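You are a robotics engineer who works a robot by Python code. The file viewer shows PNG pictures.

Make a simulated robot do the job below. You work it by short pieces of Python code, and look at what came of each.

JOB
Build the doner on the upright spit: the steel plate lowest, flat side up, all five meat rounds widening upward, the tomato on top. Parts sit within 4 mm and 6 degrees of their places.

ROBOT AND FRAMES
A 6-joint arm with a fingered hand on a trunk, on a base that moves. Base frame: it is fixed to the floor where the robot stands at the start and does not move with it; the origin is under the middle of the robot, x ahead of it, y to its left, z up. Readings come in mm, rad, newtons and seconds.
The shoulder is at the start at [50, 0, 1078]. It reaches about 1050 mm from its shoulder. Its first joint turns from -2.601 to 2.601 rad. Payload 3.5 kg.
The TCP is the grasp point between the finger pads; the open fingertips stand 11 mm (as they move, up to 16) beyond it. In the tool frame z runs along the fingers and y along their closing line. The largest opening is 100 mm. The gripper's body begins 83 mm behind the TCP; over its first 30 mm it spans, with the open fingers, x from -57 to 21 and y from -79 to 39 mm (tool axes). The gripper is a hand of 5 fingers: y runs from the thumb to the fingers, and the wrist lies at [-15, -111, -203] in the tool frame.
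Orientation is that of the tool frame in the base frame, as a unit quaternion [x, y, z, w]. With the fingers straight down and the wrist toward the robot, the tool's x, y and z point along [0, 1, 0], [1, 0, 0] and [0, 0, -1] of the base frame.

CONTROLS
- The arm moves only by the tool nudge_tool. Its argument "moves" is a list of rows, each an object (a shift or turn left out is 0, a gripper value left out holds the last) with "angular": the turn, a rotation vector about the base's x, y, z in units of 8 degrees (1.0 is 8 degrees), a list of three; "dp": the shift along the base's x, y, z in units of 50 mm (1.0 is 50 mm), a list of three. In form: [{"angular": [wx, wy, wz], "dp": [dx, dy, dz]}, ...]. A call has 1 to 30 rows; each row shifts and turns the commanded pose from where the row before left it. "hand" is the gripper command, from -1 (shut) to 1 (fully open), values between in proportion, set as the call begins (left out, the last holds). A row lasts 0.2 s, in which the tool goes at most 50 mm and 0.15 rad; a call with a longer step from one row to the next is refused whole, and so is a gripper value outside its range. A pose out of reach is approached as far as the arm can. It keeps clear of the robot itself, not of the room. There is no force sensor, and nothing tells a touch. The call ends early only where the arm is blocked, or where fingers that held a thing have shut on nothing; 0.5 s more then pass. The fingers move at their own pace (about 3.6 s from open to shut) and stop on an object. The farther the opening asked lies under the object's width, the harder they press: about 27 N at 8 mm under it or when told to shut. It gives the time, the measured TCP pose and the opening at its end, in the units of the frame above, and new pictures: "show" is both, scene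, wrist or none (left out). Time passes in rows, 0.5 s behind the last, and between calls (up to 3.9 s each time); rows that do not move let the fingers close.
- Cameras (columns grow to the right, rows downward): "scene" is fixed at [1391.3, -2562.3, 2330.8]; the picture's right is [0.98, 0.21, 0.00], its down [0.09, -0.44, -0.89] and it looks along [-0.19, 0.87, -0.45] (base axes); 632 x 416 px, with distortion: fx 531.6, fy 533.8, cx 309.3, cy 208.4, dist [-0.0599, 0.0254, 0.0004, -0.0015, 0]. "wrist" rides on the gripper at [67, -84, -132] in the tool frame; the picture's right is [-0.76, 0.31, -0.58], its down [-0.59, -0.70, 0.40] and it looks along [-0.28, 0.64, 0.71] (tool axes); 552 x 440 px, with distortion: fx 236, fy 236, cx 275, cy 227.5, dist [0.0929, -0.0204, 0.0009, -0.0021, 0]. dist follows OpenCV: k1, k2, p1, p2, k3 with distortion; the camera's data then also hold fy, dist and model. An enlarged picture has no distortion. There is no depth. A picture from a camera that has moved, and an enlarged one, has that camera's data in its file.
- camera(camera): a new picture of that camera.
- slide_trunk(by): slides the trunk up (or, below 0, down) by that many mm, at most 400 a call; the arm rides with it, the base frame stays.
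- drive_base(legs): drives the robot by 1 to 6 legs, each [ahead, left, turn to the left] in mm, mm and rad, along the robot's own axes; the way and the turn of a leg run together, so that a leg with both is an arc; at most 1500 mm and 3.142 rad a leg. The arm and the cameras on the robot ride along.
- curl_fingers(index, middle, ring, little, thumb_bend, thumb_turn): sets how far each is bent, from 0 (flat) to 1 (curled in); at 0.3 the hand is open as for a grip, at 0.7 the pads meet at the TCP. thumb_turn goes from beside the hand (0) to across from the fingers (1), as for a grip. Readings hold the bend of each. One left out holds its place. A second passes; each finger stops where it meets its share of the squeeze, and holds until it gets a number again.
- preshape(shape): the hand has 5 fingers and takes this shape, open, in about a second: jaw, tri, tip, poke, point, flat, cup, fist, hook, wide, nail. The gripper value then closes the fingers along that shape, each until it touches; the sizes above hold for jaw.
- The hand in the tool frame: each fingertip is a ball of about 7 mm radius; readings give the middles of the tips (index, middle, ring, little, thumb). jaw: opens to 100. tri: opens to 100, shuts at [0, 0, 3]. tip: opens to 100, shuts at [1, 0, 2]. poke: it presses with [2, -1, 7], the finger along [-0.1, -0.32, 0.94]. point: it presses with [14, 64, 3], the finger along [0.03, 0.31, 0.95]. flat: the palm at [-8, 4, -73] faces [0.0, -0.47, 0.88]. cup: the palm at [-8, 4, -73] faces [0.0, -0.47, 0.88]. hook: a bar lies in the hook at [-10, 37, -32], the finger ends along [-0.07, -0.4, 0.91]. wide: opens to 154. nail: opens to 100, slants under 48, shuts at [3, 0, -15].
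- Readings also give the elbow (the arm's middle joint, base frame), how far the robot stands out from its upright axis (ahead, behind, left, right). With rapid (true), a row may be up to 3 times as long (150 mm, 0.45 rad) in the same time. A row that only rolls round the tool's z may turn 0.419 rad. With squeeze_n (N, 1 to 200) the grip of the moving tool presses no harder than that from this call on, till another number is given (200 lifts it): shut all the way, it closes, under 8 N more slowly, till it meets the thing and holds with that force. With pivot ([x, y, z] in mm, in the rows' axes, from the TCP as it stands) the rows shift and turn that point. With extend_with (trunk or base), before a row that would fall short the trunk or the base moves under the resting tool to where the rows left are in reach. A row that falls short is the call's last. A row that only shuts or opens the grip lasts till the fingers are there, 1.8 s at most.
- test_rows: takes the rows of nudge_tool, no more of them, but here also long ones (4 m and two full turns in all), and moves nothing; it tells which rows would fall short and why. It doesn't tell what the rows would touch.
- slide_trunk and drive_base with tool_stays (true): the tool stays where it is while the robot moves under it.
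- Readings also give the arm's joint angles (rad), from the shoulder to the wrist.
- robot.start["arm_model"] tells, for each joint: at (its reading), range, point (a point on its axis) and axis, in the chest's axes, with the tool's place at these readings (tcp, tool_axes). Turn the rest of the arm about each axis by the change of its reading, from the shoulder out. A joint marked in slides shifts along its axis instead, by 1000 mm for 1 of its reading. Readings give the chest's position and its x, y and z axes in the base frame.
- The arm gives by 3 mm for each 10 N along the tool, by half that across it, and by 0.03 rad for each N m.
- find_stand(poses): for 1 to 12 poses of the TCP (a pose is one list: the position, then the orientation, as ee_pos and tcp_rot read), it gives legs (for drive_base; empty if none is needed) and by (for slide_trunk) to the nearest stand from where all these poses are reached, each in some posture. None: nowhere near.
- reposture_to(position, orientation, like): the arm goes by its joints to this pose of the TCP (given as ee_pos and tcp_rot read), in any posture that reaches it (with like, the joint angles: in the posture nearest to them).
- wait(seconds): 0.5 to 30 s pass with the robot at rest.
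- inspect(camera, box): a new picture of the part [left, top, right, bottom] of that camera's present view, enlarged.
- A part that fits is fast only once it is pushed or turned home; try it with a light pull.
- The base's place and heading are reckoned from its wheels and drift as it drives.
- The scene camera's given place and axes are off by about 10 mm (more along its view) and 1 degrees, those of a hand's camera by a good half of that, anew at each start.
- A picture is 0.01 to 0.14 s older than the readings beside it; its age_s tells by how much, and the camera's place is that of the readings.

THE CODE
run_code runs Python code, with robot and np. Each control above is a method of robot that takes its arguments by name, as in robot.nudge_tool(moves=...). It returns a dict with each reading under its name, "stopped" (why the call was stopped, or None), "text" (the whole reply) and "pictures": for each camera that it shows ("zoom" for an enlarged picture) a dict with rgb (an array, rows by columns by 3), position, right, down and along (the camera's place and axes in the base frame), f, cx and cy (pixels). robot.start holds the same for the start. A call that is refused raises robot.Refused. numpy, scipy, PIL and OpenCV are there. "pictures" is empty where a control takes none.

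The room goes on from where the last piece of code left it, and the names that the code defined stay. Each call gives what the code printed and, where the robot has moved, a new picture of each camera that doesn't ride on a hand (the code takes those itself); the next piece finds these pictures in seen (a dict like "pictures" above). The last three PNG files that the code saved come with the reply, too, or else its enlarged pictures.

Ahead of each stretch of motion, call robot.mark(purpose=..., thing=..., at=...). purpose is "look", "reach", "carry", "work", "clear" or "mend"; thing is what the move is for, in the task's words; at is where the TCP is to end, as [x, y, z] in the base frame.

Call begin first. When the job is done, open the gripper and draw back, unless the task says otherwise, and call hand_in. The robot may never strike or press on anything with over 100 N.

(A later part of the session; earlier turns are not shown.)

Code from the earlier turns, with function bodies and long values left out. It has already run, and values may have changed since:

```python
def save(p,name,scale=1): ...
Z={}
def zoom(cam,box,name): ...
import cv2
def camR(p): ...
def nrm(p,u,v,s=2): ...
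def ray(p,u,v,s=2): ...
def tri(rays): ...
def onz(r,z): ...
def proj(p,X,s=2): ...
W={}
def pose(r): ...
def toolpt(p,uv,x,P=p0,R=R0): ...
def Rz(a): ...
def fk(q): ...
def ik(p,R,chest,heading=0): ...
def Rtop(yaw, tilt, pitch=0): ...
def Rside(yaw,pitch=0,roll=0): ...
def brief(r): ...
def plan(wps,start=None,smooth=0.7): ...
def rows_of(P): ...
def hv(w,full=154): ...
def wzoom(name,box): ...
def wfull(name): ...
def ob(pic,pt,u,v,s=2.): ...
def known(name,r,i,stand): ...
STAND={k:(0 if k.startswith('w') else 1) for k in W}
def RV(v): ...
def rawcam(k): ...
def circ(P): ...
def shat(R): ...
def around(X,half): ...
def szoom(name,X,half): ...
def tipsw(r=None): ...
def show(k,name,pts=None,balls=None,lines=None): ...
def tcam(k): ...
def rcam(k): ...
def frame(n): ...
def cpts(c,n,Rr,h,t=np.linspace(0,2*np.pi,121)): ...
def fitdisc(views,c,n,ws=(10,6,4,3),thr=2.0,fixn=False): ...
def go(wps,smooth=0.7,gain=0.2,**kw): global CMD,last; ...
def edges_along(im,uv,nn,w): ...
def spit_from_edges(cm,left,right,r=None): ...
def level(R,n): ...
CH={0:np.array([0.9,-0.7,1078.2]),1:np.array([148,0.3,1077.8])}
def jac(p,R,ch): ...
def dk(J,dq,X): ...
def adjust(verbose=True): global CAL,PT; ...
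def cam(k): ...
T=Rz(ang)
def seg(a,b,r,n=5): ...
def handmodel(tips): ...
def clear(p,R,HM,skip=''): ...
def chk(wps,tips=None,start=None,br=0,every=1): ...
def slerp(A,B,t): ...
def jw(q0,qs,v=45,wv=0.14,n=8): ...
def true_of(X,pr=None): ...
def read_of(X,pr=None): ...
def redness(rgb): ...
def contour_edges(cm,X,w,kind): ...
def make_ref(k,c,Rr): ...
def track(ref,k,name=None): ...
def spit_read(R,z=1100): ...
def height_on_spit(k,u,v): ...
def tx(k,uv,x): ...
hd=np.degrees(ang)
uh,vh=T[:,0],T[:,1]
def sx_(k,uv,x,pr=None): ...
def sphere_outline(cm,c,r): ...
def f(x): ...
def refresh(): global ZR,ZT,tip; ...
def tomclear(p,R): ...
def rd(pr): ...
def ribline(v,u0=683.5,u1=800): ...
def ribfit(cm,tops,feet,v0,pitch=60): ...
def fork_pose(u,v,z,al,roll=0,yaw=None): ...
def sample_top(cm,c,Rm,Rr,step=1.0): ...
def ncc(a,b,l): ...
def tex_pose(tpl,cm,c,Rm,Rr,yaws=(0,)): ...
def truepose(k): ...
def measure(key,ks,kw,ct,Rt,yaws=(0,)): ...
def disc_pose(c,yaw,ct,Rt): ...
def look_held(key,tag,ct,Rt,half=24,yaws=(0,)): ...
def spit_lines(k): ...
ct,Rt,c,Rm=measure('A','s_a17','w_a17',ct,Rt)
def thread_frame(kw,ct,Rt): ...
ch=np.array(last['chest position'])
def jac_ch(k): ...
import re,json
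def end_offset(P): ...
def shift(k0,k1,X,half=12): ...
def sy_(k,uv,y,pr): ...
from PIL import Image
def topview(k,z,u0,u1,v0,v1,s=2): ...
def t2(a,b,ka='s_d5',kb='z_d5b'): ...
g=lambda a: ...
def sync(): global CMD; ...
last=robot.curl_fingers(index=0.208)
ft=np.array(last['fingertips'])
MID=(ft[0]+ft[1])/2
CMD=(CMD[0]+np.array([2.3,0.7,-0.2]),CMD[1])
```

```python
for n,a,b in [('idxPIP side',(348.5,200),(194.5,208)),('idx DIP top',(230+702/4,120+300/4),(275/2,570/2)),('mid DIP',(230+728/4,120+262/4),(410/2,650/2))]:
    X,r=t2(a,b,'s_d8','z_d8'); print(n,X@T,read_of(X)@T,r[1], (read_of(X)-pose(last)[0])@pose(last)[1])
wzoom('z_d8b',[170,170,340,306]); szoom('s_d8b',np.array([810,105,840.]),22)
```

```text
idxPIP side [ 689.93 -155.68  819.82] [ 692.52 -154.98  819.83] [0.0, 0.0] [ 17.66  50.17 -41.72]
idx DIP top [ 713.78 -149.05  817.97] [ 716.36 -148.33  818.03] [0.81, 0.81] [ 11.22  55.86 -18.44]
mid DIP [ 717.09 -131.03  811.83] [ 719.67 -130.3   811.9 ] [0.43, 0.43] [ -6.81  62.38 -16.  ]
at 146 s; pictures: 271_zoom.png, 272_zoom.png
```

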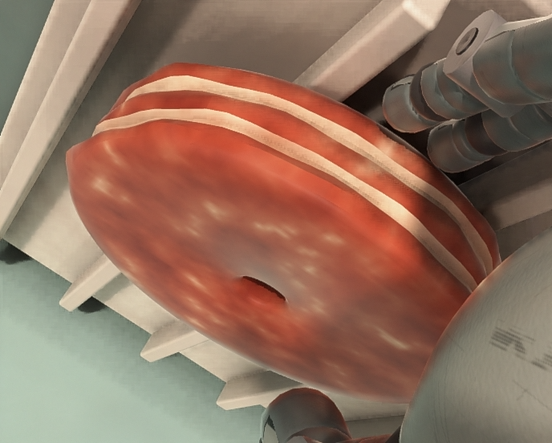

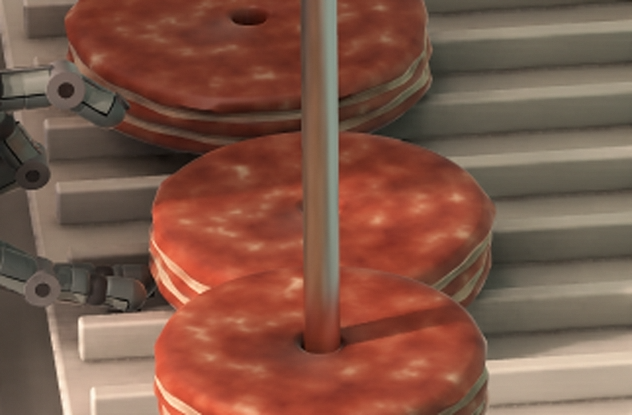

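```python
X=onz(ray(cam('z_d8b'),263,284,1),838.5); print(X@T, read_of(X)@T)
for px in[(150,235),(495,222)]:
    o,dv=ray(cam('s_d8b'),*px,1); t=((X@vh)-o@vh)/(dv@vh); print((o+t*dv)@T)
wps=[(*fork_pose(728,-132.5,807,-12,0,hd+1.5),3,0.014),(*fork_pose(727,-131,804,-16.5,0,hd+2),3,0.02)]
last=go(wps)
print(tipsw()@T)
last=robot.curl_fingers(middle=0.226)
brief(last); print(tipsw()@T)
wzoom('z_d9',[280,130,390,240]); szoom('s_d9',np.array([690,60,810.]),22)
```

```text
[ 804.95 -132.38  838.5 ] [ 807.49 -131.61  838.72]
[ 736.78 -132.38  830.71]
[ 883.24 -132.38  829.19]
11 rows; off [ 0.52  0.57 -0.45] [-0.23 -0.42 -0.57]
t 148.6 stopped None pos [719.5, 76.6, 871.2] rot [-0.484, 0.348, -0.473, 0.649] w 73.1 
 bend [0.2, 0.21, 1.0, 1.0, 0.47, 1.0] tips [[7.4, 70.5, -7.2], [-11.2, 72.0, -0.8], [-23.2, -22.8, -51.4], [-33.8, -19.0, -55.3], [1.0, -17.9, 0.7]] 
 q [-0.442, 1.037, 0.0, 0.028, -2.559, -0.216, -0.536] chest [52.8, -166.4, 1177.8]
[[ 724.95 -140.47  801.68]
 [ 731.04 -121.71  801.98]
 [ 654.88 -111.13  878.  ]
 [ 651.99 -100.63  873.17]
 [ 706.75 -133.99  888.54]]
t 149.4 stopped None pos [719.4, 76.5, 871.1] rot [-0.484, 0.347, -0.473, 0.649] w 73.1 
 bend [0.2, 0.22, 1.0, 1.0, 0.47, 1.0] tips [[7.4, 70.5, -7.2], [-11.3, 70.4, 0.5], [-23.2, -22.8, -51.4], [-33.8, -19.0, -55.3], [1.0, -17.9, 0.7]] 
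 q [-0.442, 1.037, 0.0, 0.028, -2.557, -0.216, -0.538] chest [52.8, -166.5, 1177.8]
[[ 724.9  -140.61  801.6 ]
 [ 731.75 -121.71  803.8 ]
 [ 654.73 -111.25  877.82]
 [ 651.83 -100.75  872.97]
 [ 706.61 -134.04  888.44]]
at 149 s; pictures: scene, 275_zoom.png, 276_zoom.png
```

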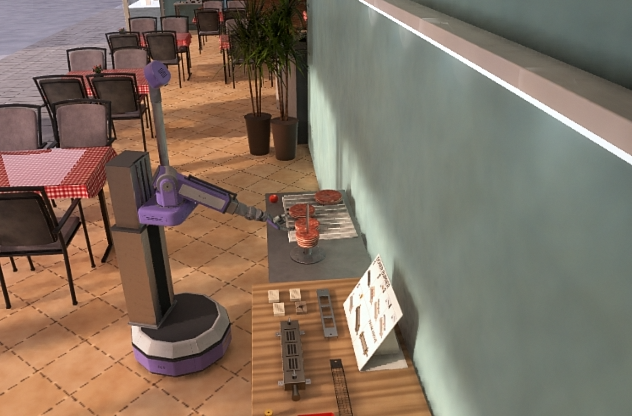

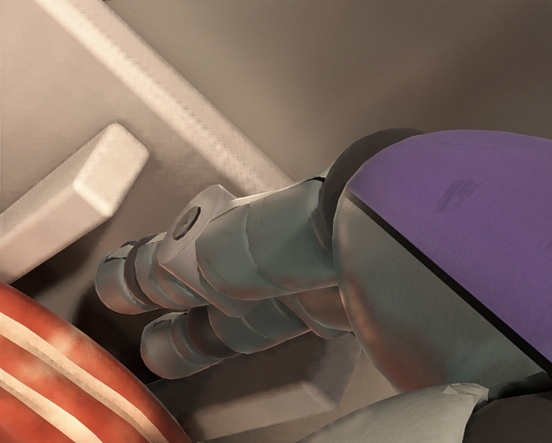

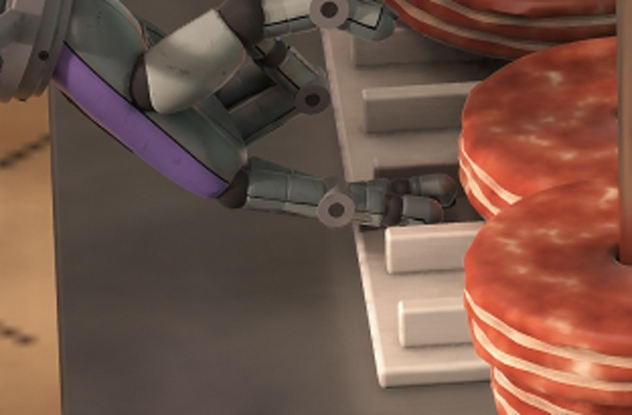

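```python
last=robot.curl_fingers(middle=0.214)
print(last['fingertips'][:2])
last=robot.wait(seconds=0.5)
brief(last); print(tipsw()@T)
```

```text
[[7.4, 70.5, -7.2], [-10.8, 71.3, -1.0]]
t 150.8 stopped None pos [719.5, 76.5, 871.1] rot [-0.484, 0.347, -0.473, 0.649] w 73.1 
 bend [0.2, 0.21, 1.0, 1.0, 0.47, 1.0] tips [[7.4, 70.5, -7.2], [-10.8, 71.3, -1.0], [-23.2, -22.8, -51.4], [-33.8, -19.0, -55.3], [1.0, -17.9, 0.7]] 
 q [-0.442, 1.037, 0.0, 0.028, -2.557, -0.216, -0.538] chest [52.8, -166.5, 1177.8]
[[ 725.   -140.64  801.6 ]
 [ 730.69 -122.28  802.5 ]
 [ 654.82 -111.27  877.82]
 [ 651.92 -100.78  872.97]
 [ 706.71 -134.06  888.44]]
at 151 s; pictures: scene
```

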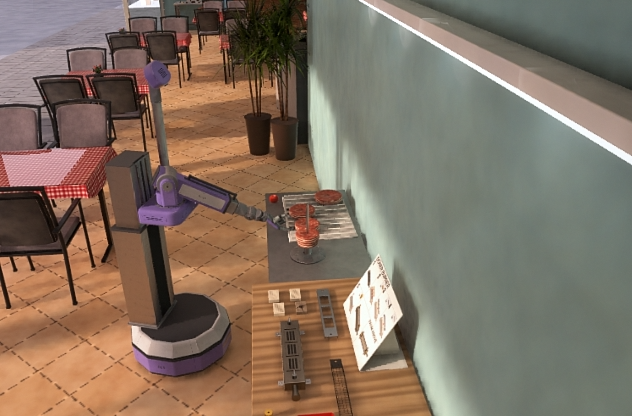

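```python
ft=np.array(last['fingertips']); MID=(ft[0]+ft[1])/2
gd=np.array([np.cos(np.radians(hd+2)),np.sin(np.radians(hd+2)),0])
robot.mark(purpose='reach',thing='third meat round',at=[float(x) for x in CMD[0]+33*gd])
p0,R0=CMD
last=go([(p0+3*gd+[0,0,-1.3]-0.5*vh,R0,3),(p0+16*gd+[0,0,-1.3]-1.5*vh,R0,5)],gain=0)
print(tipsw()@T)
if np.linalg.norm(pose(last)[0]-CMD[0])<3.5:
    last=go([(p0+34*gd+[0,0,-1.3]-2.5*vh,R0,5)],gain=0)
    print(tipsw()@T)
wzoom('z_d10',[200,130,390,282]); szoom('s_d10',np.array([730,75,820.]),22)
```

```text
7 rows; off [ 0.03  0.67 -1.06] [-0.24 -0.41 -0.4 ]
t 152.7 stopped None pos [734.7, 80.5, 869.2] rot [-0.484, 0.347, -0.473, 0.649] w 73.1 
 bend [0.19, 0.21, 1.0, 1.0, 0.47, 1.0] tips [[7.4, 70.5, -7.2], [-10.7, 71.0, -0.2], [-23.2, -22.8, -51.4], [-33.8, -19.0, -55.3], [1.0, -17.9, 0.7]] 
 q [-0.435, 1.047, 0.0, 0.042, -2.555, -0.202, -0.543] chest [52.7, -166.5, 1177.8]
[[ 740.7  -141.17  799.7 ]
 [ 747.08 -122.89  801.12]
 [ 670.53 -111.8   875.92]
 [ 667.63 -101.31  871.07]
 [ 722.42 -134.59  886.54]]
7 rows; off [-1.01 -0.13  0.74] [-0.19 -0.34 -0.46]
t 154.7 stopped None pos [751.0, 84.5, 871.0] rot [-0.484, 0.348, -0.473, 0.649] w 71.4 
 bend [0.21, 0.21, 1.0, 1.0, 0.47, 1.0] tips [[9.7, 66.1, -5.1], [-10.9, 72.1, 0.0], [-23.2, -22.8, -51.4], [-33.8, -19.0, -55.3], [1.0, -17.9, 0.7]] 
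 q [-0.426, 1.066, 0.0, 0.058, -2.532, -0.183, -0.567] chest [53.0, -166.4, 1177.8]
[[ 758.18 -144.19  806.31]
 [ 764.29 -123.46  801.92]
 [ 687.32 -112.6   877.8 ]
 [ 684.43 -102.1   872.97]
 [ 739.2  -135.45  888.34]]
at 155 s; pictures: scene, 283_zoom.png, 284_zoom.png
```

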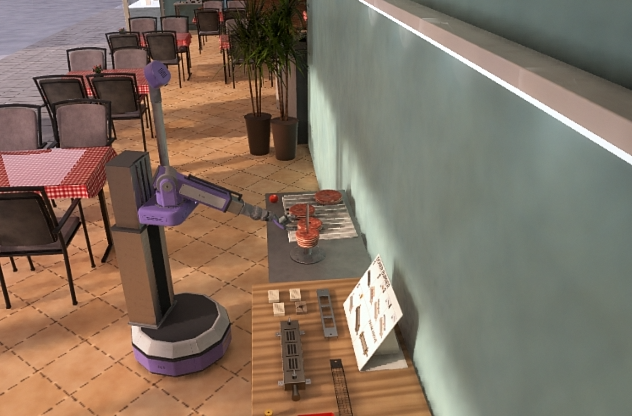

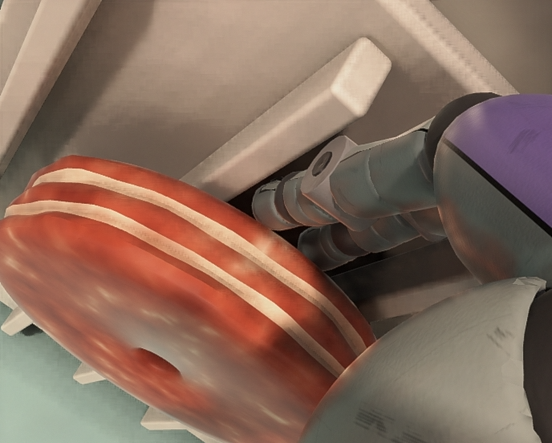

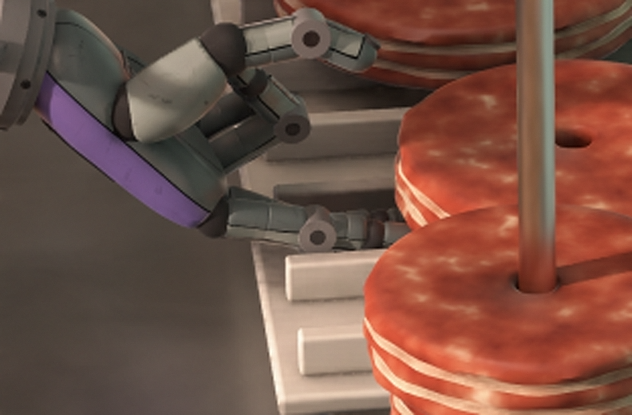

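```python
X,r=t2((571,137),(158,355),'s_d10','z_d10'); print(X@T,read_of(X)@T,r[1])
X=onz(ray(cam('s_d10'),571,137,1),838.5); print(X@T, read_of(X)@T)
o,dv=ray(cam('s_d10'),395,165,1); t=((X@vh)-o@vh)/(dv@vh); print((o+t*dv)@T)
X,r=t2((318,238),(322,163),'s_d10','z_d10'); print('PIP',X@T,read_of(X)@T,r[1],(read_of(X)-pose(last)[0])@pose(last)[1])
X,r=t2((289,301),(365,37),'s_d10','z_d10'); print('foot',X@T,read_of(X)@T,r[1])
wzoom('z_d10b',[270,160,350,240])
Image.fromarray(g(Z['s_d10']['rgb'][120:320,180:480])).resize((1200,800),Image.LANCZOS).save('a.png')
Image.fromarray(g(Z['z_d10b']['rgb'])).resize((1104,880),Image.LANCZOS).save('b.png')
```

```text
[ 823.48 -130.77  840.01] [ 825.89 -129.9   839.89] [1.1, 1.1]
[ 823.99 -125.72  838.5 ] [ 826.4  -124.85  838.38]
[ 751.68 -125.72  829.28]
PIP [ 718.27 -154.93  813.44] [ 720.73 -154.16  813.2 ] [0.22, 0.22] [ 18.78  48.65 -39.2 ]
foot [ 705.37 -165.77  790.77] [ 707.86 -164.99  790.51] [0.14, 0.14]
at 155 s; pictures: a.png, b.png
```

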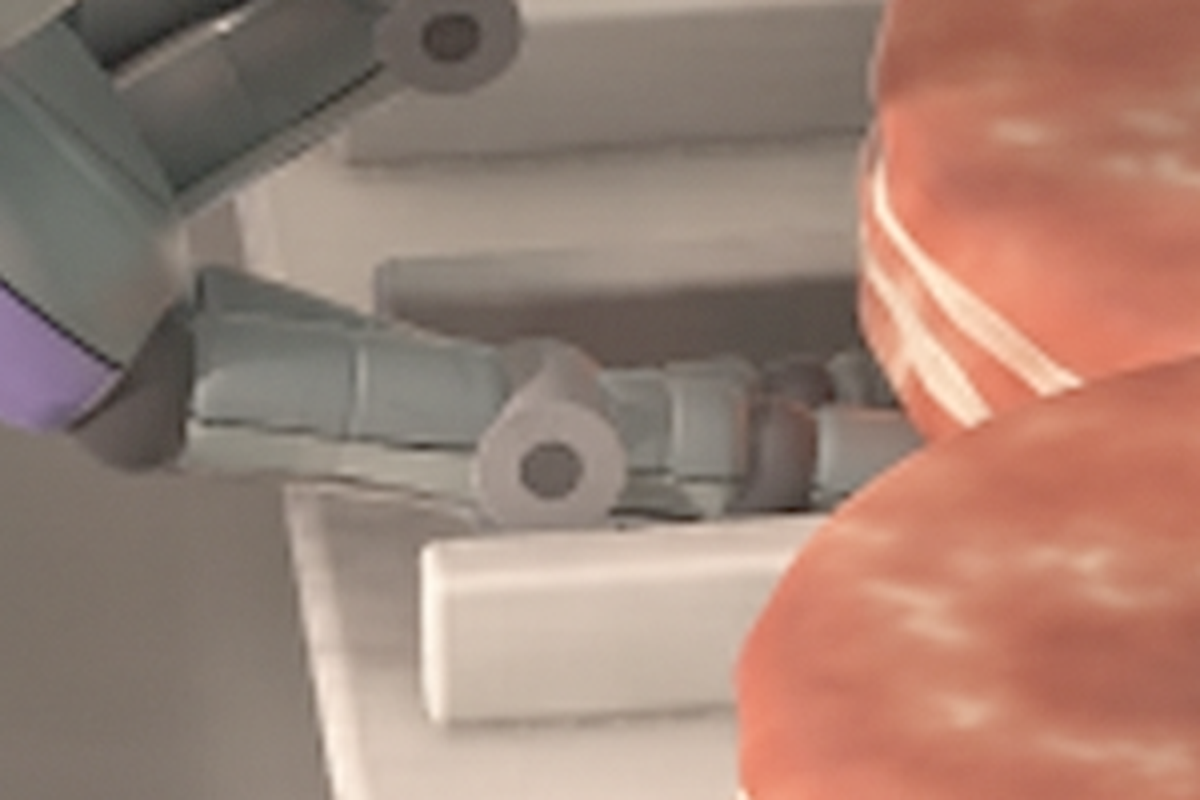

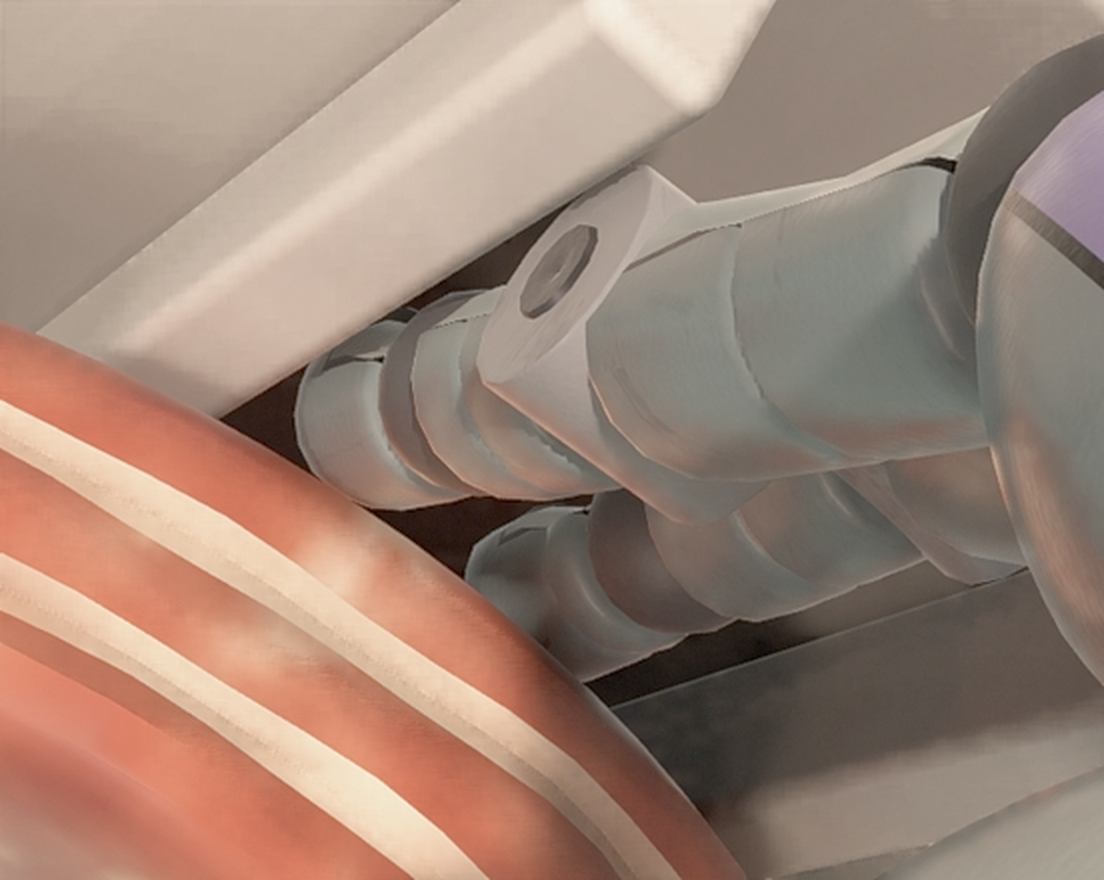

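```python
for i in range(3):
    last=robot.wait(seconds=0.5); print(last['clock'],last['ee_pos'],last['bend'],last['fingertips'])
```

```text
155.3 [750.9, 84.5, 871.2] [0.18, 0.2, 1.0, 1.0, 0.47, 1.0] [[6.8, 71.1, -7.2], [-11.3, 73.3, 1.0], [-23.2, -22.8, -51.4], [-33.8, -19.0, -55.3], [1.0, -17.9, 0.7]]
155.8 [751.4, 84.6, 870.7] [0.21, 0.21, 1.0, 1.0, 0.47, 1.0] [[8.1, 69.4, -5.5], [-11.1, 72.4, -0.3], [-23.2, -22.8, -51.4], [-33.8, -19.0, -55.3], [1.0, -17.9, 0.7]]
156.3 [751.4, 84.2, 870.8] [0.21, 0.21, 1.0, 1.0, 0.47, 1.0] [[8.6, 67.2, -5.6], [-11.1, 72.4, -0.3], [-23.2, -22.8, -51.4], [-33.8, -19.0, -55.3], [1.0, -17.9, 0.7]]
at 156 s; pictures: scene
```

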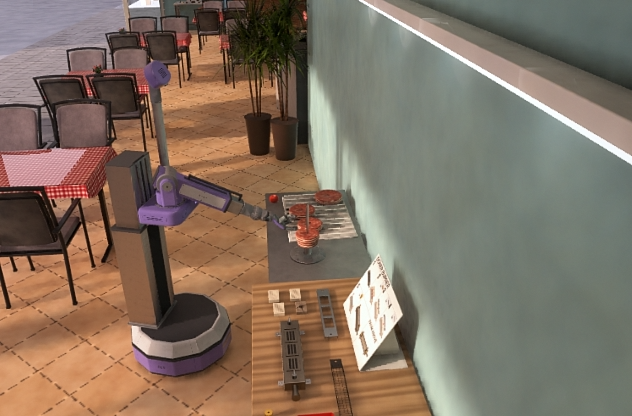

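```python
def toolof(k,X):
    p,R=truepose(k); return (X-p)@R
def drawballs(k,Xs,box,sc,r=7,gam=0.6):
    im=(255*(Z[k]['rgb']/255.)**gam).astype(np.uint8)[box[1]:box[3],box[0]:box[2]]
    im=cv2.resize(im,None,fx=sc,fy=sc,interpolation=cv2.INTER_CUBIC); c=cam(k)
    for X in Xs:
        d=X-np.array(c['position']); d/=np.linalg.norm(d); a=np.cross(d,[0,0,1]); a/=np.linalg.norm(a); b=np.cross(d,a)
        th=np.linspace(0,2*np.pi,36,endpoint=False); P=X+r*(np.outer(np.cos(th),a)+np.outer(np.sin(th),b))
        for q in (proj(c,P,1)-box[:2]+0.5)*sc-0.5: cv2.circle(im,(int(round(q[0])),int(round(q[1]))),1,(0,255,0),-1)
    return im
Xi,r1=t2((427,213),(129,280),'s_d9','z_d9'); Xm,r2=t2((441,190),(175,344),'s_d9','z_d9')
print(Xi@T,r1[1],toolof('z_d9',Xi)); print(Xm@T,r2[1],toolof('z_d9',Xm))
print(truepose('z_d9')[0]@T)
Image.fromarray(np.hstack([drawballs('s_d9',[Xi,Xm],[360,150,480,260],6),drawballs('z_d9',[Xi,Xm],[60,200,280,420],3)])).save('a.png')
```

```text
[ 722.13 -141.85  803.88] [0.37, 0.37] [ 7.55 68.95 -6.82]
[ 728.98 -122.81  803.65] [0.38, 0.38] [-11.31  71.12   0.18]
[ 708.52 -134.    871.78]
at 156 s; pictures: a.png
```

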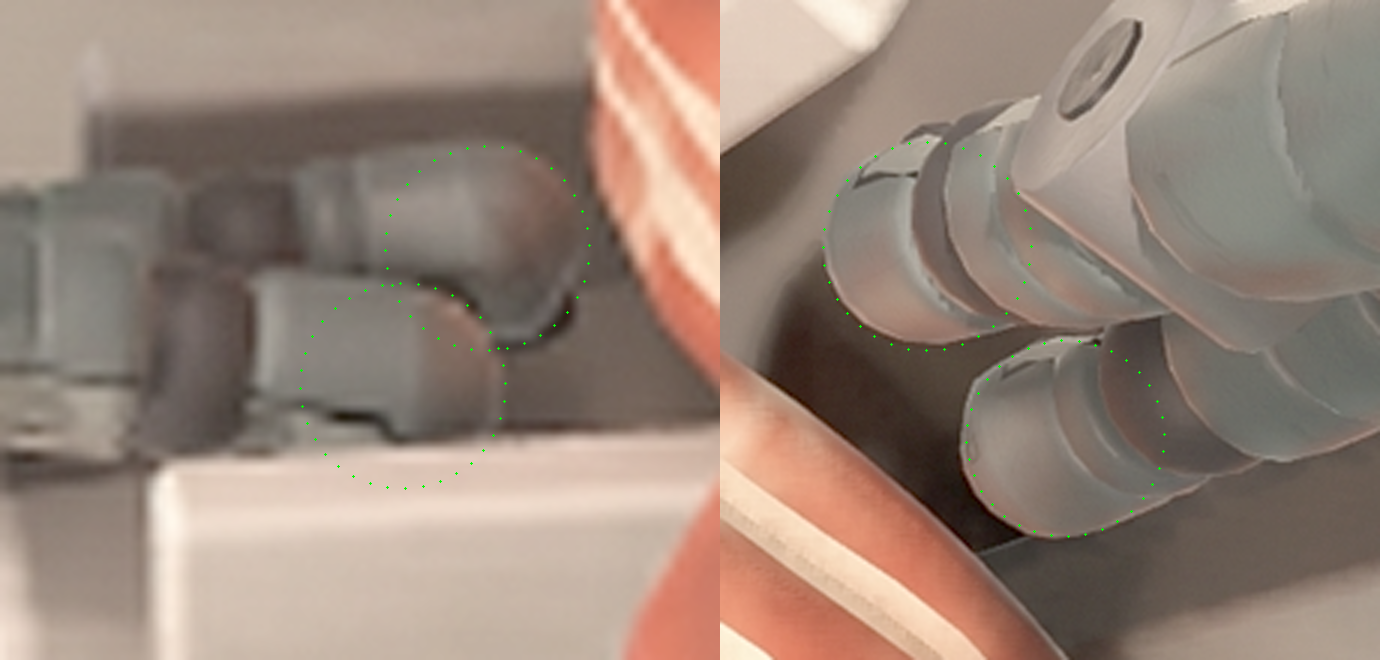

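```python
FT=np.array([[7.8,68.6,-6.3],[-11.1,72,-0.2]]); MID=FT.mean(0)
print('now',(CMD[0]+FT@CMD[1].T)@T)
best=min([(abs(np.diff((FT@fork_pose(760,-132,799.4,-18.6,ro,hd+2)[1].T)[:,2])[0]),ro) for ro in np.arange(-7,7.1,0.5)]); ro=best[1]; print(best)
A_=fork_pose(760.5,-132.5,799.4,-18.6,ro,hd+2); B_=fork_pose(780.5,-131.5,799.4,-18.6,ro,hd+2)
print((A_[0]+FT@A_[1].T)@T, ik(*A_,ch)[0], ik(*B_,ch)[0])
robot.mark(purpose='reach',thing='third meat round',at=[float(x) for x in B_[0]])
last=go([(*A_,2,0.02),(*B_,4.5)],smooth=0.4,gain=0)
print(tipsw()@T)
wzoom('z_d11',[200,130,390,282]); szoom('s_d11',np.array([730,75,820.]),22)
```

```text
now [[ 758.46 -142.04  802.72]
 [ 764.65 -122.93  801.18]]
(np.float64(0.04474667160643264), np.float64(4.0))
[[ 757.4  -142.09  799.38]
 [ 763.6  -122.91  799.42]] [-0.41  1.04  0.    0.06 -2.89 -0.21 -0.16] [-0.4   1.06  0.    0.08 -2.88 -0.2  -0.17]
11 rows; off [-3.04 -1.86  3.52] [-0.31  0.93 -0.21]
t 159.1 stopped None pos [766.1, 83.8, 870.3] rot [-0.462, 0.368, -0.455, 0.666] w 74.3 
 bend [0.2, 0.22, 1.0, 1.0, 0.46, 1.0] tips [[8.6, 71.2, -8.1], [-12.3, 70.5, 0.4], [-23.2, -22.8, -51.4], [-33.8, -19.0, -55.3], [1.0, -17.9, 0.7]] 
 q [-0.403, 1.072, 0.0, 0.072, -2.813, -0.171, -0.23] chest [52.7, -167.3, 1179.5]
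[[ 771.88 -142.7   799.56]
 [ 779.14 -121.85  804.25]
 [ 701.4  -118.43  878.08]
 [ 698.51 -107.6   874.03]
 [ 753.27 -141.79  887.46]]
at 159 s; pictures: scene, 292_zoom.png, 293_zoom.png
```

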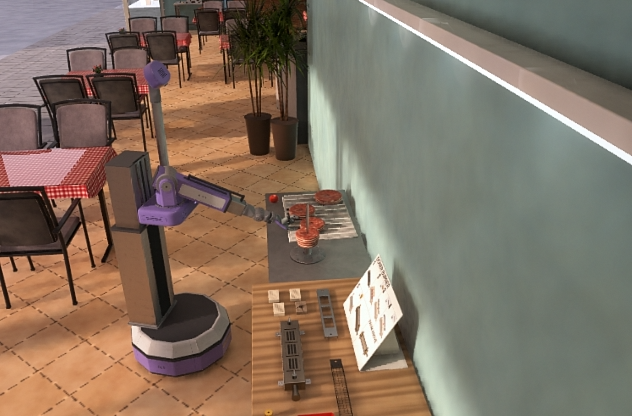

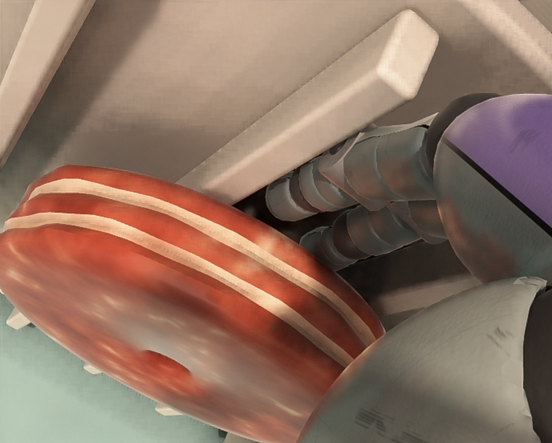

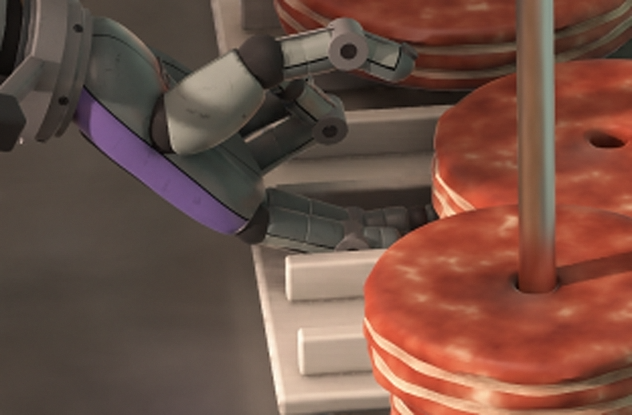

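```python
Image.fromarray(np.vstack([np.hstack([Z[k]['rgb'] for k in ks]) for ks in (['g28','g29'],['g30','g31'],['g32','s_a16'])])).save('a.png')
Image.fromarray(np.vstack([np.hstack([Z[k]['rgb'] for k in ks]) for ks in (['s_a17','s_a19'],['s_a20','g33'])])).save('b.png')
print(ct,Rt)
print(W['w_a17'] if 'w_a17' in W else W.keys())
```

```text
[-10.53  19.31  44.78] [[ 0.29 -0.95  0.12]
 [ 0.14 -0.08 -0.99]
 [ 0.95  0.3   0.11]]
(array([ 822.6, -126.1, 1156. ]), array([[-0.35,  0.06,  0.94],
       [-0.93, -0.13, -0.34],
       [ 0.1 , -0.99,  0.1 ]]))
at 159 s; pictures: a.png, b.png
```

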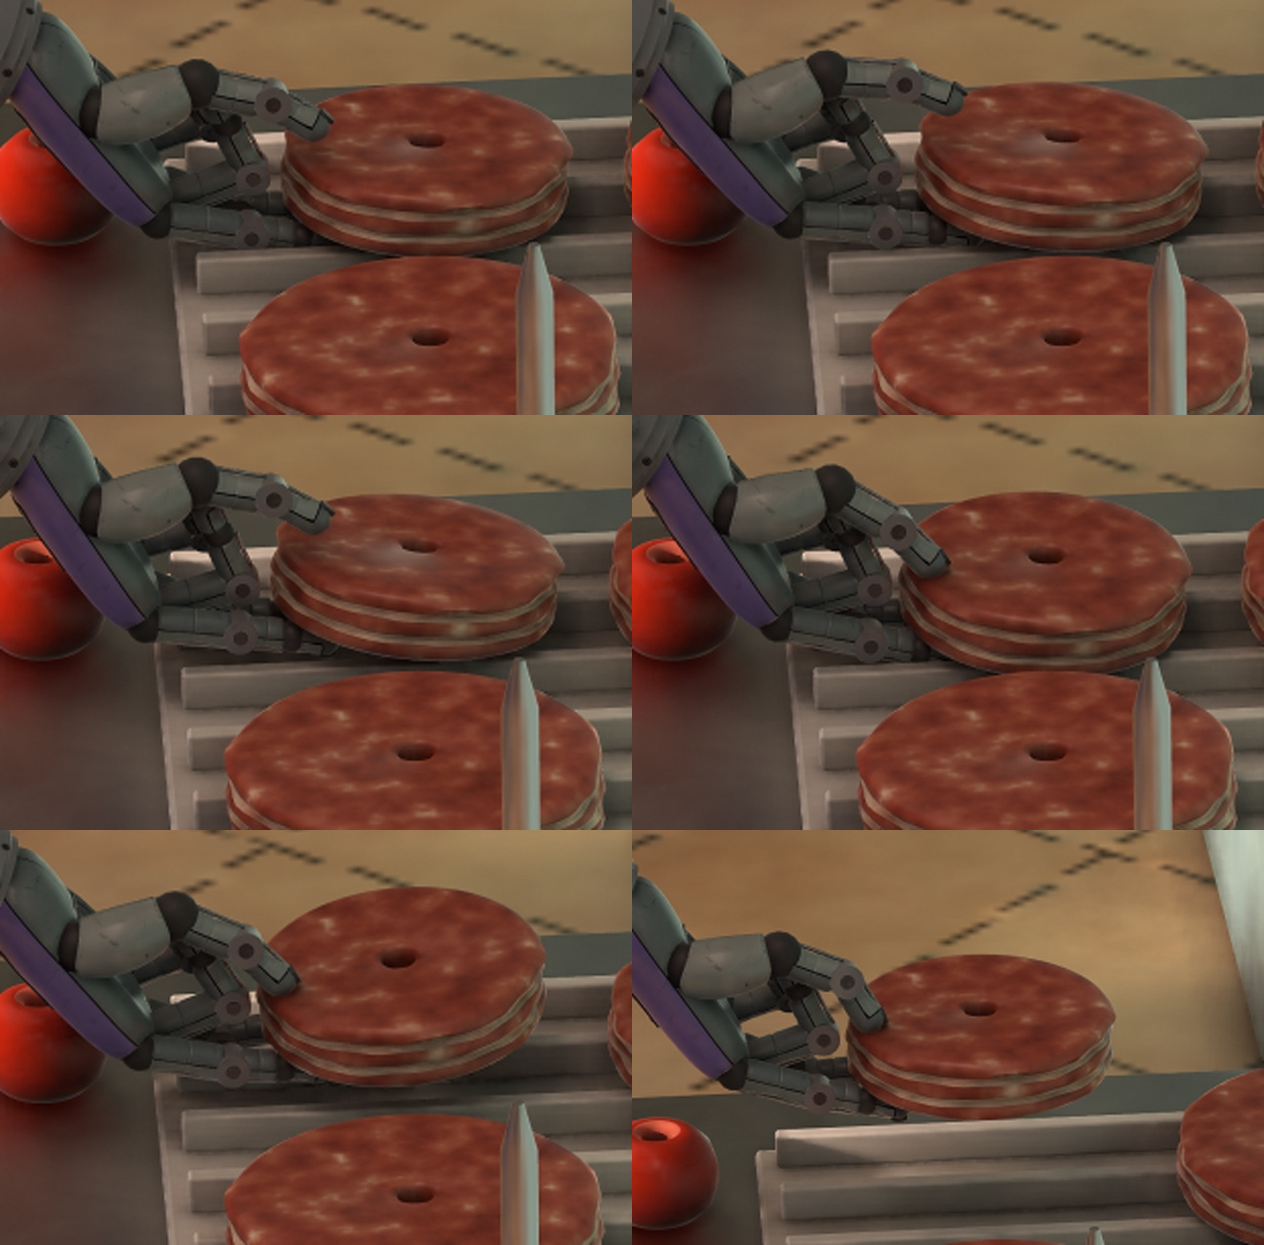

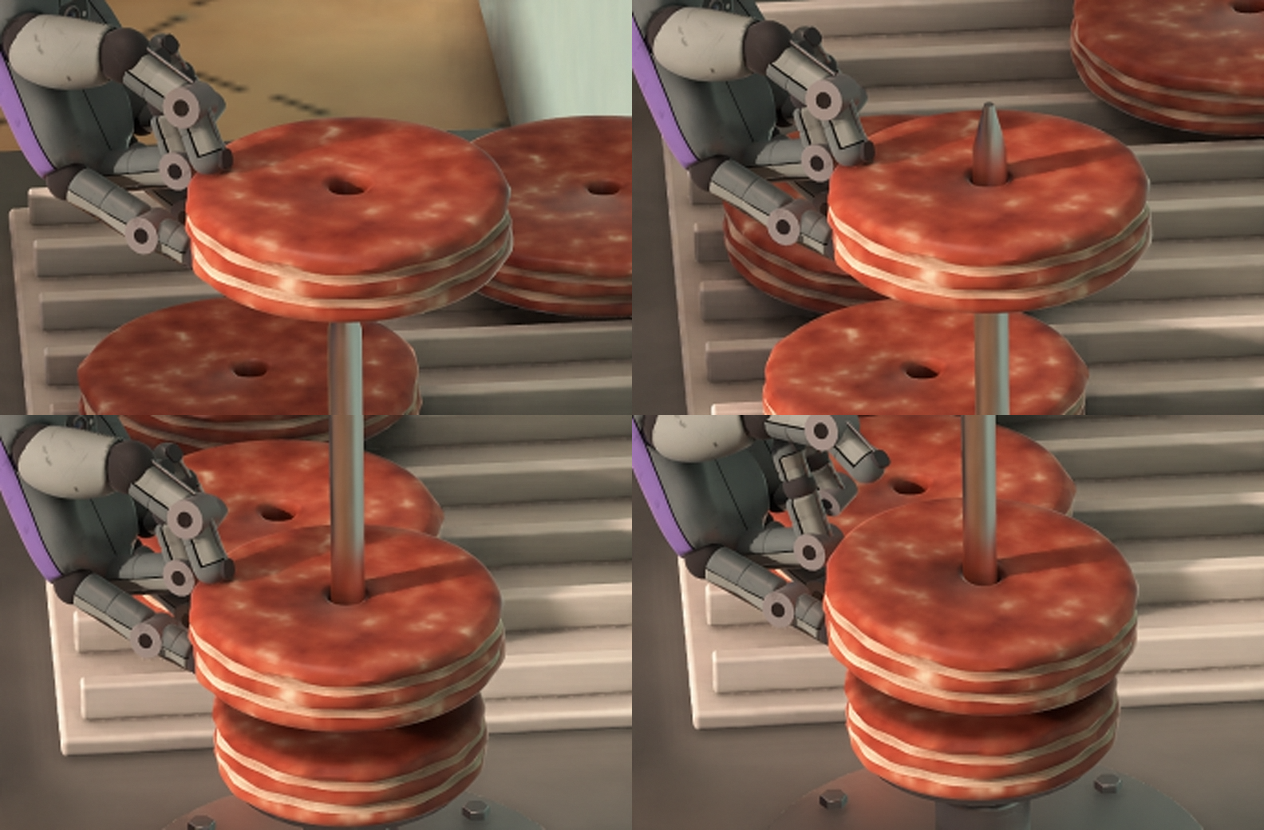

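```python
wzoom('z_d11b',[275,135,385,245])
Image.fromarray(g(Z['s_d11']['rgb'][120:320,180:480])).resize((1200,800),Image.LANCZOS).save('a.png')
Image.fromarray(g(Z['z_d11b']['rgb'])).resize((1104,880),Image.LANCZOS).save('b.png')
```

```text
at 159 s; pictures: a.png, b.png
```

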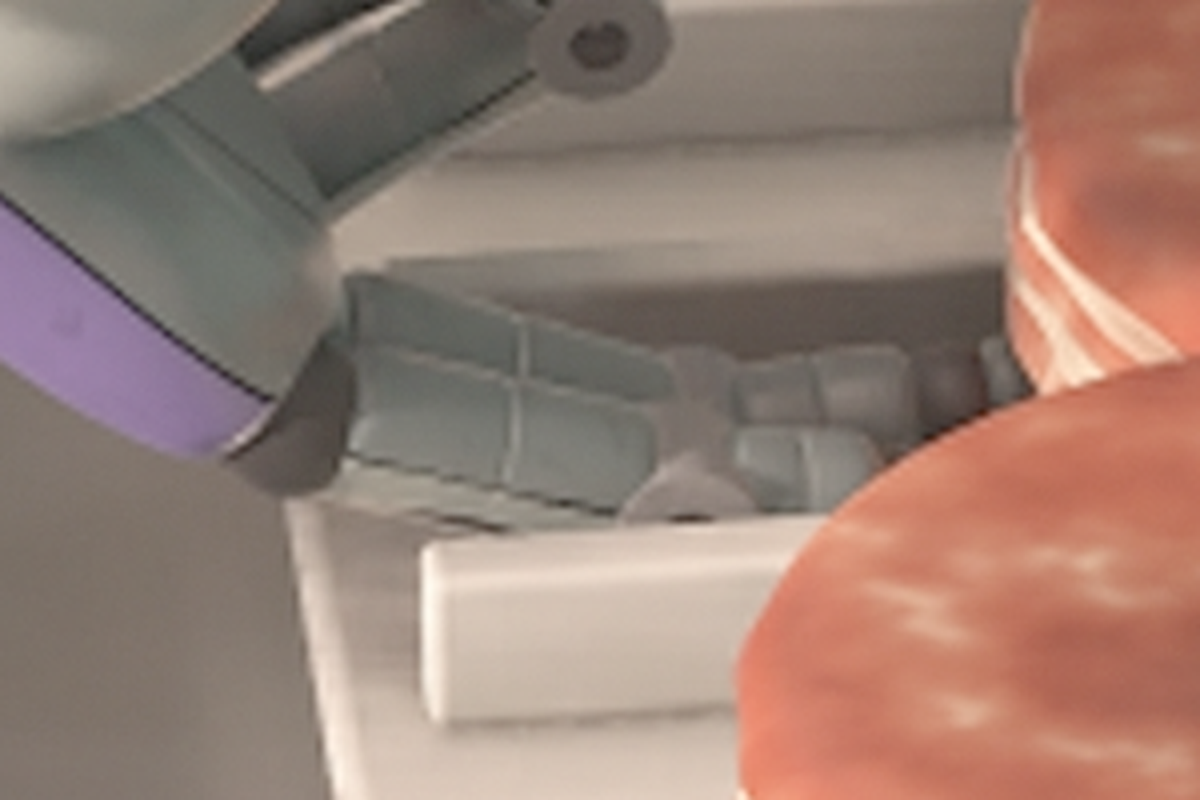

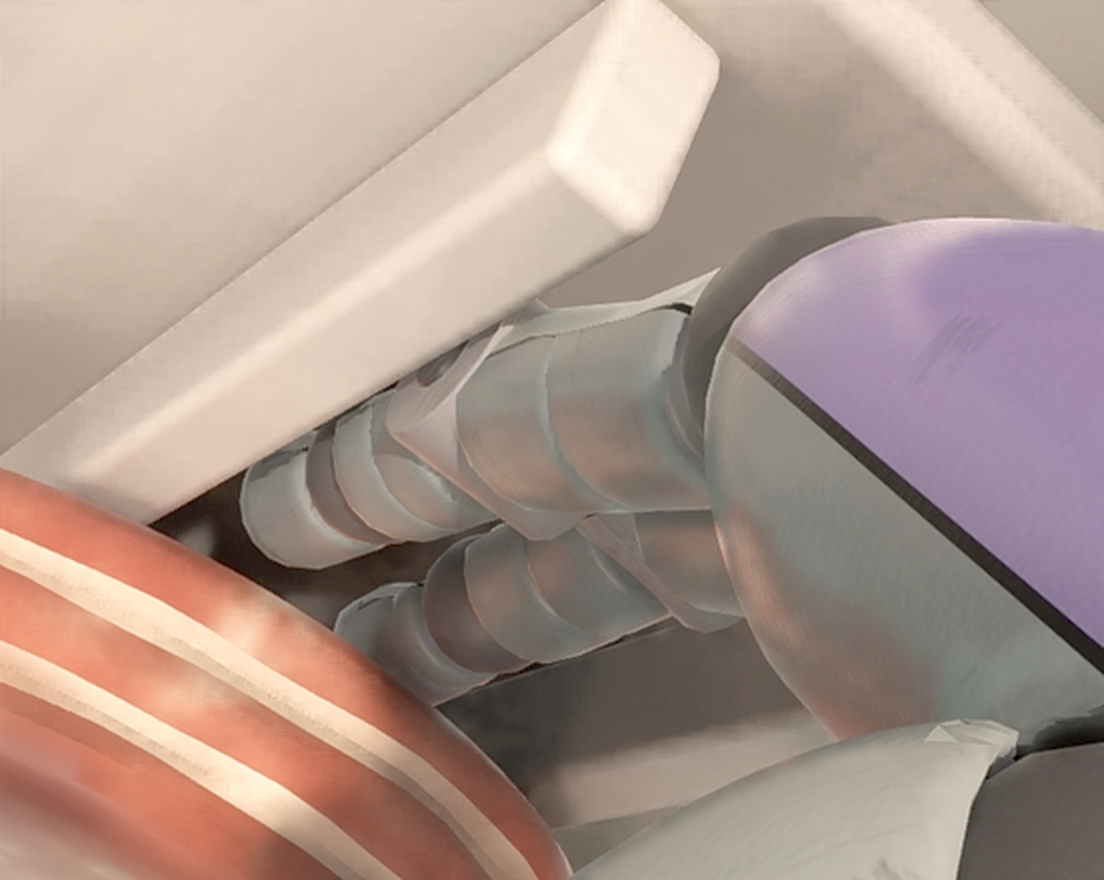

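```python
def onv(k,px,v):
    o,dv=ray(cam(k),*px,1); t=(v-o@vh)/(dv@vh); return o+t*dv
print('true pose',truepose('z_d11b')[0]@T)
for v in(-141,-143,-145): X=onv('z_d11b',(151,253),v); print('idx',X@T,toolof('z_d11b',X))
for v in(-121,-123,-125): X=onv('z_d11b',(198,323),v); print('mid',X@T,toolof('z_d11b',X))
X,r=t2((180+688/4,120+540/4),(440/2,362/2),'s_d11','z_d11b'); print('PIP',X@T,r[1],toolof('z_d11b',X))
X,r=t2((180+945/4,120+400/4),(475/2,612/2),'s_d11','z_d11b'); print('midDIP',X@T,r[1],toolof('z_d11b',X))
X,r=t2((180+430/4,120+548/4),(640/2,225/2),'s_d11','z_d11b'); print('rib top inner',X@T,r[1])
# first jam
print('jam 1',truepose('z_d5b')[0]@T)
for v in(-145,-147,-149): X=onv('z_d5b',(158,262),v); print('idx',X@T,toolof('z_d5b',X))
X,r=t2((440,197),(190,349),'s_d5','z_d5b'); print('mid',X@T,r[1],toolof('z_d5b',X))
X,r=t2((427,217),(158,259),'s_d6','z_d6b'); print('wide idx',X@T,r[1],toolof('z_d6b',X))
X,r=t2((439,185),(191,344),'s_d6','z_d6b'); print('wide mid',X@T,r[1],toolof('z_d6b',X))
X,r=t2((444,204),(198,316),'s_d7','z_d7'); print('mid .185',X@T,r[1],toolof('z_d7',X))
```

```text
true pose [ 755.26 -140.68  870.43]
idx [ 775.53 -141.    796.45] [ 5.99 76.41 -2.97]
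idx [ 770.81 -143.    799.54] [ 7.64 71.92 -6.55]
idx [ 766.1  -145.    802.62] [  9.28  67.42 -10.13]
mid [ 781.4  -121.    799.55] [-14.    76.71   3.7 ]
mid [ 777.62 -123.    801.88] [-12.27  73.22   0.78]
mid [ 773.83 -125.    804.2 ] [-10.55  69.73  -2.15]
PIP [ 732.19 -154.    804.77] [0.73, 0.73] [ 17.13  54.53 -41.88]
midDIP [ 760.09 -125.8   803.54] [0.38, 0.38] [-10.1   66.16 -15.46]
rib top inner [ 705.7  -156.85  806.51] [0.39, 0.39]
jam 1 [ 723.99 -142.33  871.38]
idx [ 729.17 -145.    793.35] [ 3.82 77.66 -8.79]
idx [ 724.75 -147.    797.46] [  5.66  72.79 -12.45]
idx [ 720.34 -149.    801.58] [  7.49  67.93 -16.11]
mid [ 728.47 -130.57  805.66] [0.5, 0.5] [-10.78  65.67  -6.97]
wide idx [ 722.   -144.05  803.41] [0.24, 0.24] [  6.03  72.77 -12.75]
wide mid [ 728.28 -126.38  808.7 ] [0.25, 0.25] [-11.56  68.48  -5.56]
mid .185 [ 730.07 -126.45  799.55] [0.09, 0.09] [-11.63  77.79  -4.87]
at 159 s; pictures: none, as the robot has not moved
```

```python
am=robot.start['arm_model']
print(am)
d=sync()
print(CMD[0],pose(last)[0])
```

```text
{'at': [0.66829, 2.11028, 0.0, 0.26564, 0.38205, -1.57586, -0.56043], 'range': [[-2.56563, 2.56563], [0.66323, 2.40855], [0.0, 0.0], [0.0, 0.33161], [-2.86234, 2.86234], [-2.00713, 2.00713], [-3.00197, 3.00197]], 'point': [[49.4, 0.3, -129.7], [49.3, 0.3, 0.3], [291.6, -191.1, 185.5], [483.9, -342.9, 332.5], [483.9, -342.9, 332.5], [551.2, -396.1, 383.9], [590.3, -396.1, 332.0]], 'axis': [[0.0007, -0.0003, -1.0], [-0.6197, -0.7849, -0.0002], [0.0, 0.0, 0.0], [0.673, -0.5315, 0.5143], [0.673, -0.5315, 0.5143], [-0.4244, -0.847, -0.32], [0.6023, -0.0003, -0.7983]], 'slides': [False, False, False, True, False, False, False], 'tcp': [662.5, -381.1, 181.0], 'tool_axes': [[0.0001, 1.0, -0.0002], [1.0, -0.0001, 0.0006], [0.0006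, -0.0002, -1.0]]}
cmd offset [-0.18 -0.04  0.12] [0.31 0.61 0.52]
[769.14  85.66 866.78] [766.1  83.8 870.3]
at 159 s; pictures: scene
```

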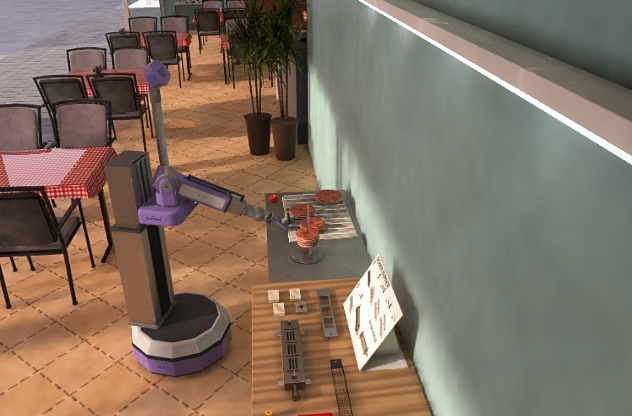

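```python
z=robot.inspect(camera='scene',box=[0,140,300,400])['pictures']['zoom']; Z['s_back']=z
for n,px,zz in [('chair leg',(110,272),0),('chair leg2',(58,318),0),('table corner',(114,150),750),('table corner2',(92,190),750)]:
    print(n,onz(ray(cam('sc0'),*px,1),zz))
X,r=t2((606,139),(168,357),'s_d11','z_d11'); print(X@T,r[1]); D3=X
print(onv('s_d11',(432,165),-129)@T)
```

```text
chair leg [-876.09  520.95    0.  ]
chair leg2 [-933.18  -74.4     0.  ]
table corner [-1093.38  1205.88   750.  ]
table corner2 [-828.12  447.94  750.  ]
[ 838.05 -129.3   838.63] [0.12, 0.12]
[ 766.64 -129.    830.28]
at 159 s; pictures: 298_zoom.png
```

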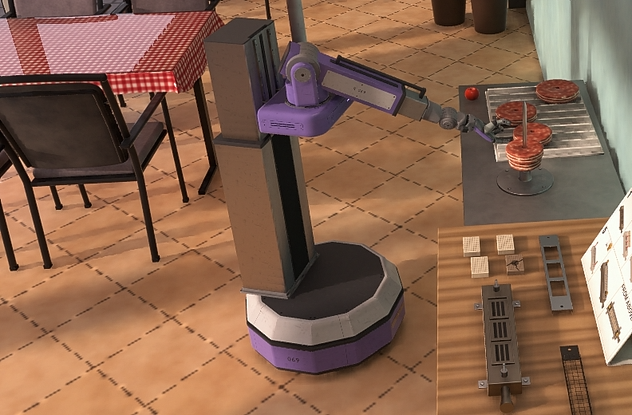

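```python
A_=fork_pose(778,-129.5,811,-17,4,hd+2)
robot.mark(purpose='work',thing='third meat round',at=[float(x) for x in A_[0]-105*gd])
last=go([(*A_,4)],gain=0)
szoom('s_d12',np.array([730,75,820.]),22); wzoom('z_d12',[200,130,390,282])
b0=np.array(last['robot x, y, heading'])
last=robot.drive_base(legs=[[-105*gd[0],-105*gd[1],0]])
brief(last); print(last['robot x, y, heading'])
szoom('s_d13',np.array([700,65,820.]),26); wzoom('z_d13',[200,130,390,282])
```

```text
6 rows; off [-0.98  0.37 -0.2 ] [-0.21 -0.13 -0.06]
t 160.8 stopped None pos [767.0, 87.8, 878.7] rot [-0.467, 0.368, -0.453, 0.664] w 75.3 
 bend [0.18, 0.19, 1.0, 1.0, 0.47, 1.0] tips [[7.9, 72.1, -8.4], [-11.3, 75.3, -1.6], [-23.2, -22.8, -51.4], [-33.8, -19.0, -55.3], [1.0, -17.9, 0.7]] 
 q [-0.41, 1.093, 0.0, 0.068, -2.714, -0.147, -0.33] chest [52.6, -166.0, 1178.3]
t 162.8 stopped None pos [669.2, 52.3, 879.5] rot [-0.466, 0.369, -0.455, 0.664] w 71.5 
 bend [0.21, 0.19, 1.0, 1.0, 0.47, 1.0] tips [[8.1, 68.2, -6.3], [-10.6, 75.6, -2.8], [-23.2, -22.8, -51.4], [-33.8, -19.0, -55.3], [1.0, -17.9, 0.7]] 
 q [-0.41, 1.093, 0.0, 0.068, -2.714, -0.147, -0.33] chest [-44.3, -200.2, 1178.3]
[-44.4, -203.8, -0.001]
at 163 s; pictures: scene, 301_zoom.png, 303_zoom.png, 304_zoom.png
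```

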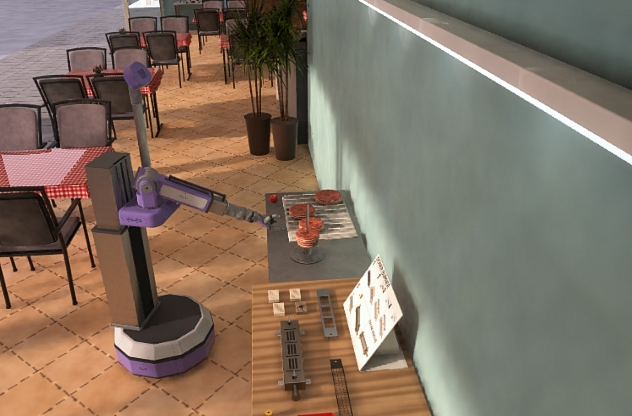

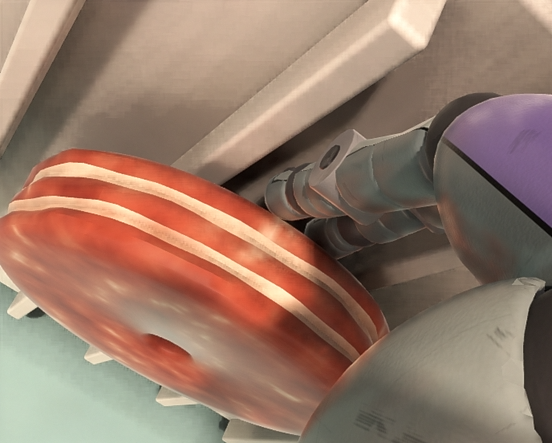

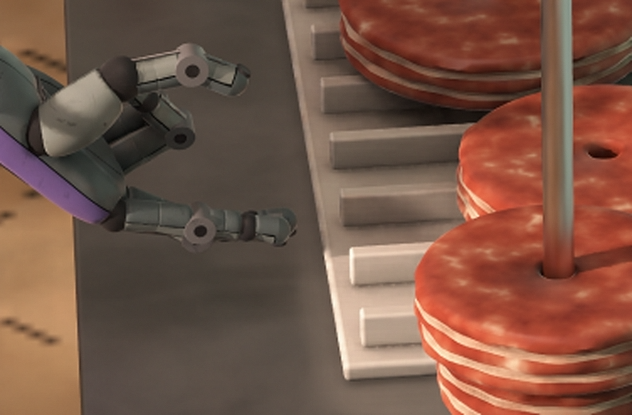

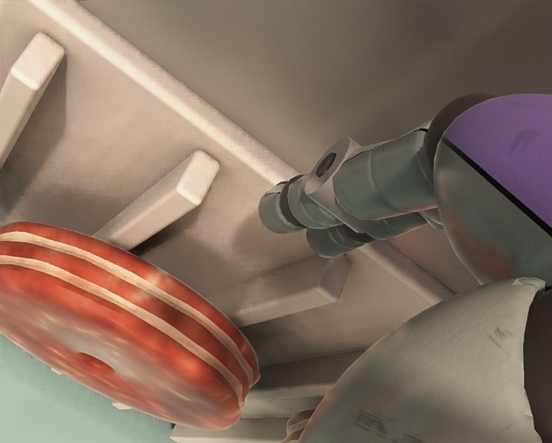

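```python
for k in W:
    if k not in STAND and k!='z_d13': STAND[k]=2
print(type(CH),CH)
ch=np.array(last['chest position']); stand=3
if isinstance(CH,dict): CH[3]=ch
else: CH=list(CH)+[ch]
CAL['S']=np.vstack([CAL['S'],np.zeros(3)])
CMD=pose(last)
robot.mark(purpose='reach',thing='third meat round',at=[float(x) for x in T@[875,-128,815]])
last=robot.preshape(shape='hook'); brief(last)
szoom('s_h1',np.array([640,50,850.]),26); wfull('w_h1')
Image.fromarray(Z['w_h1']['rgb']).resize((1104,880),Image.LANCZOS).save('b.png'); Image.fromarray(Z['s_h1']['rgb']).resize((1264,832),Image.LANCZOS).save('a.png')
```

```text
<class 'dict'> {0: array([   0.9,   -0.7, 1078.2]), 1: array([ 148. ,    0.3, 1077.8]), 2: array([  53.7, -166.9, 1077.9])}
t 164.4 stopped None pos [669.3, 52.4, 879.5] rot [-0.466, 0.369, -0.455, 0.664] w 39.9 
 bend [0.45, 0.38, 0.44, 0.55, 0.7, 0.17] tips [[8.3, 44.4, -7.9], [-9.5, 48.5, -2.0], [-29.0, 41.6, -7.9], [-49.1, 32.1, -22.3], [49.3, 47.4, -39.0]] 
 q [-0.41, 1.093, 0.0, 0.068, -2.714, -0.147, -0.33] chest [-44.2, -200.1, 1178.2]
at 164 s; pictures: scene, b.png, a.png
```

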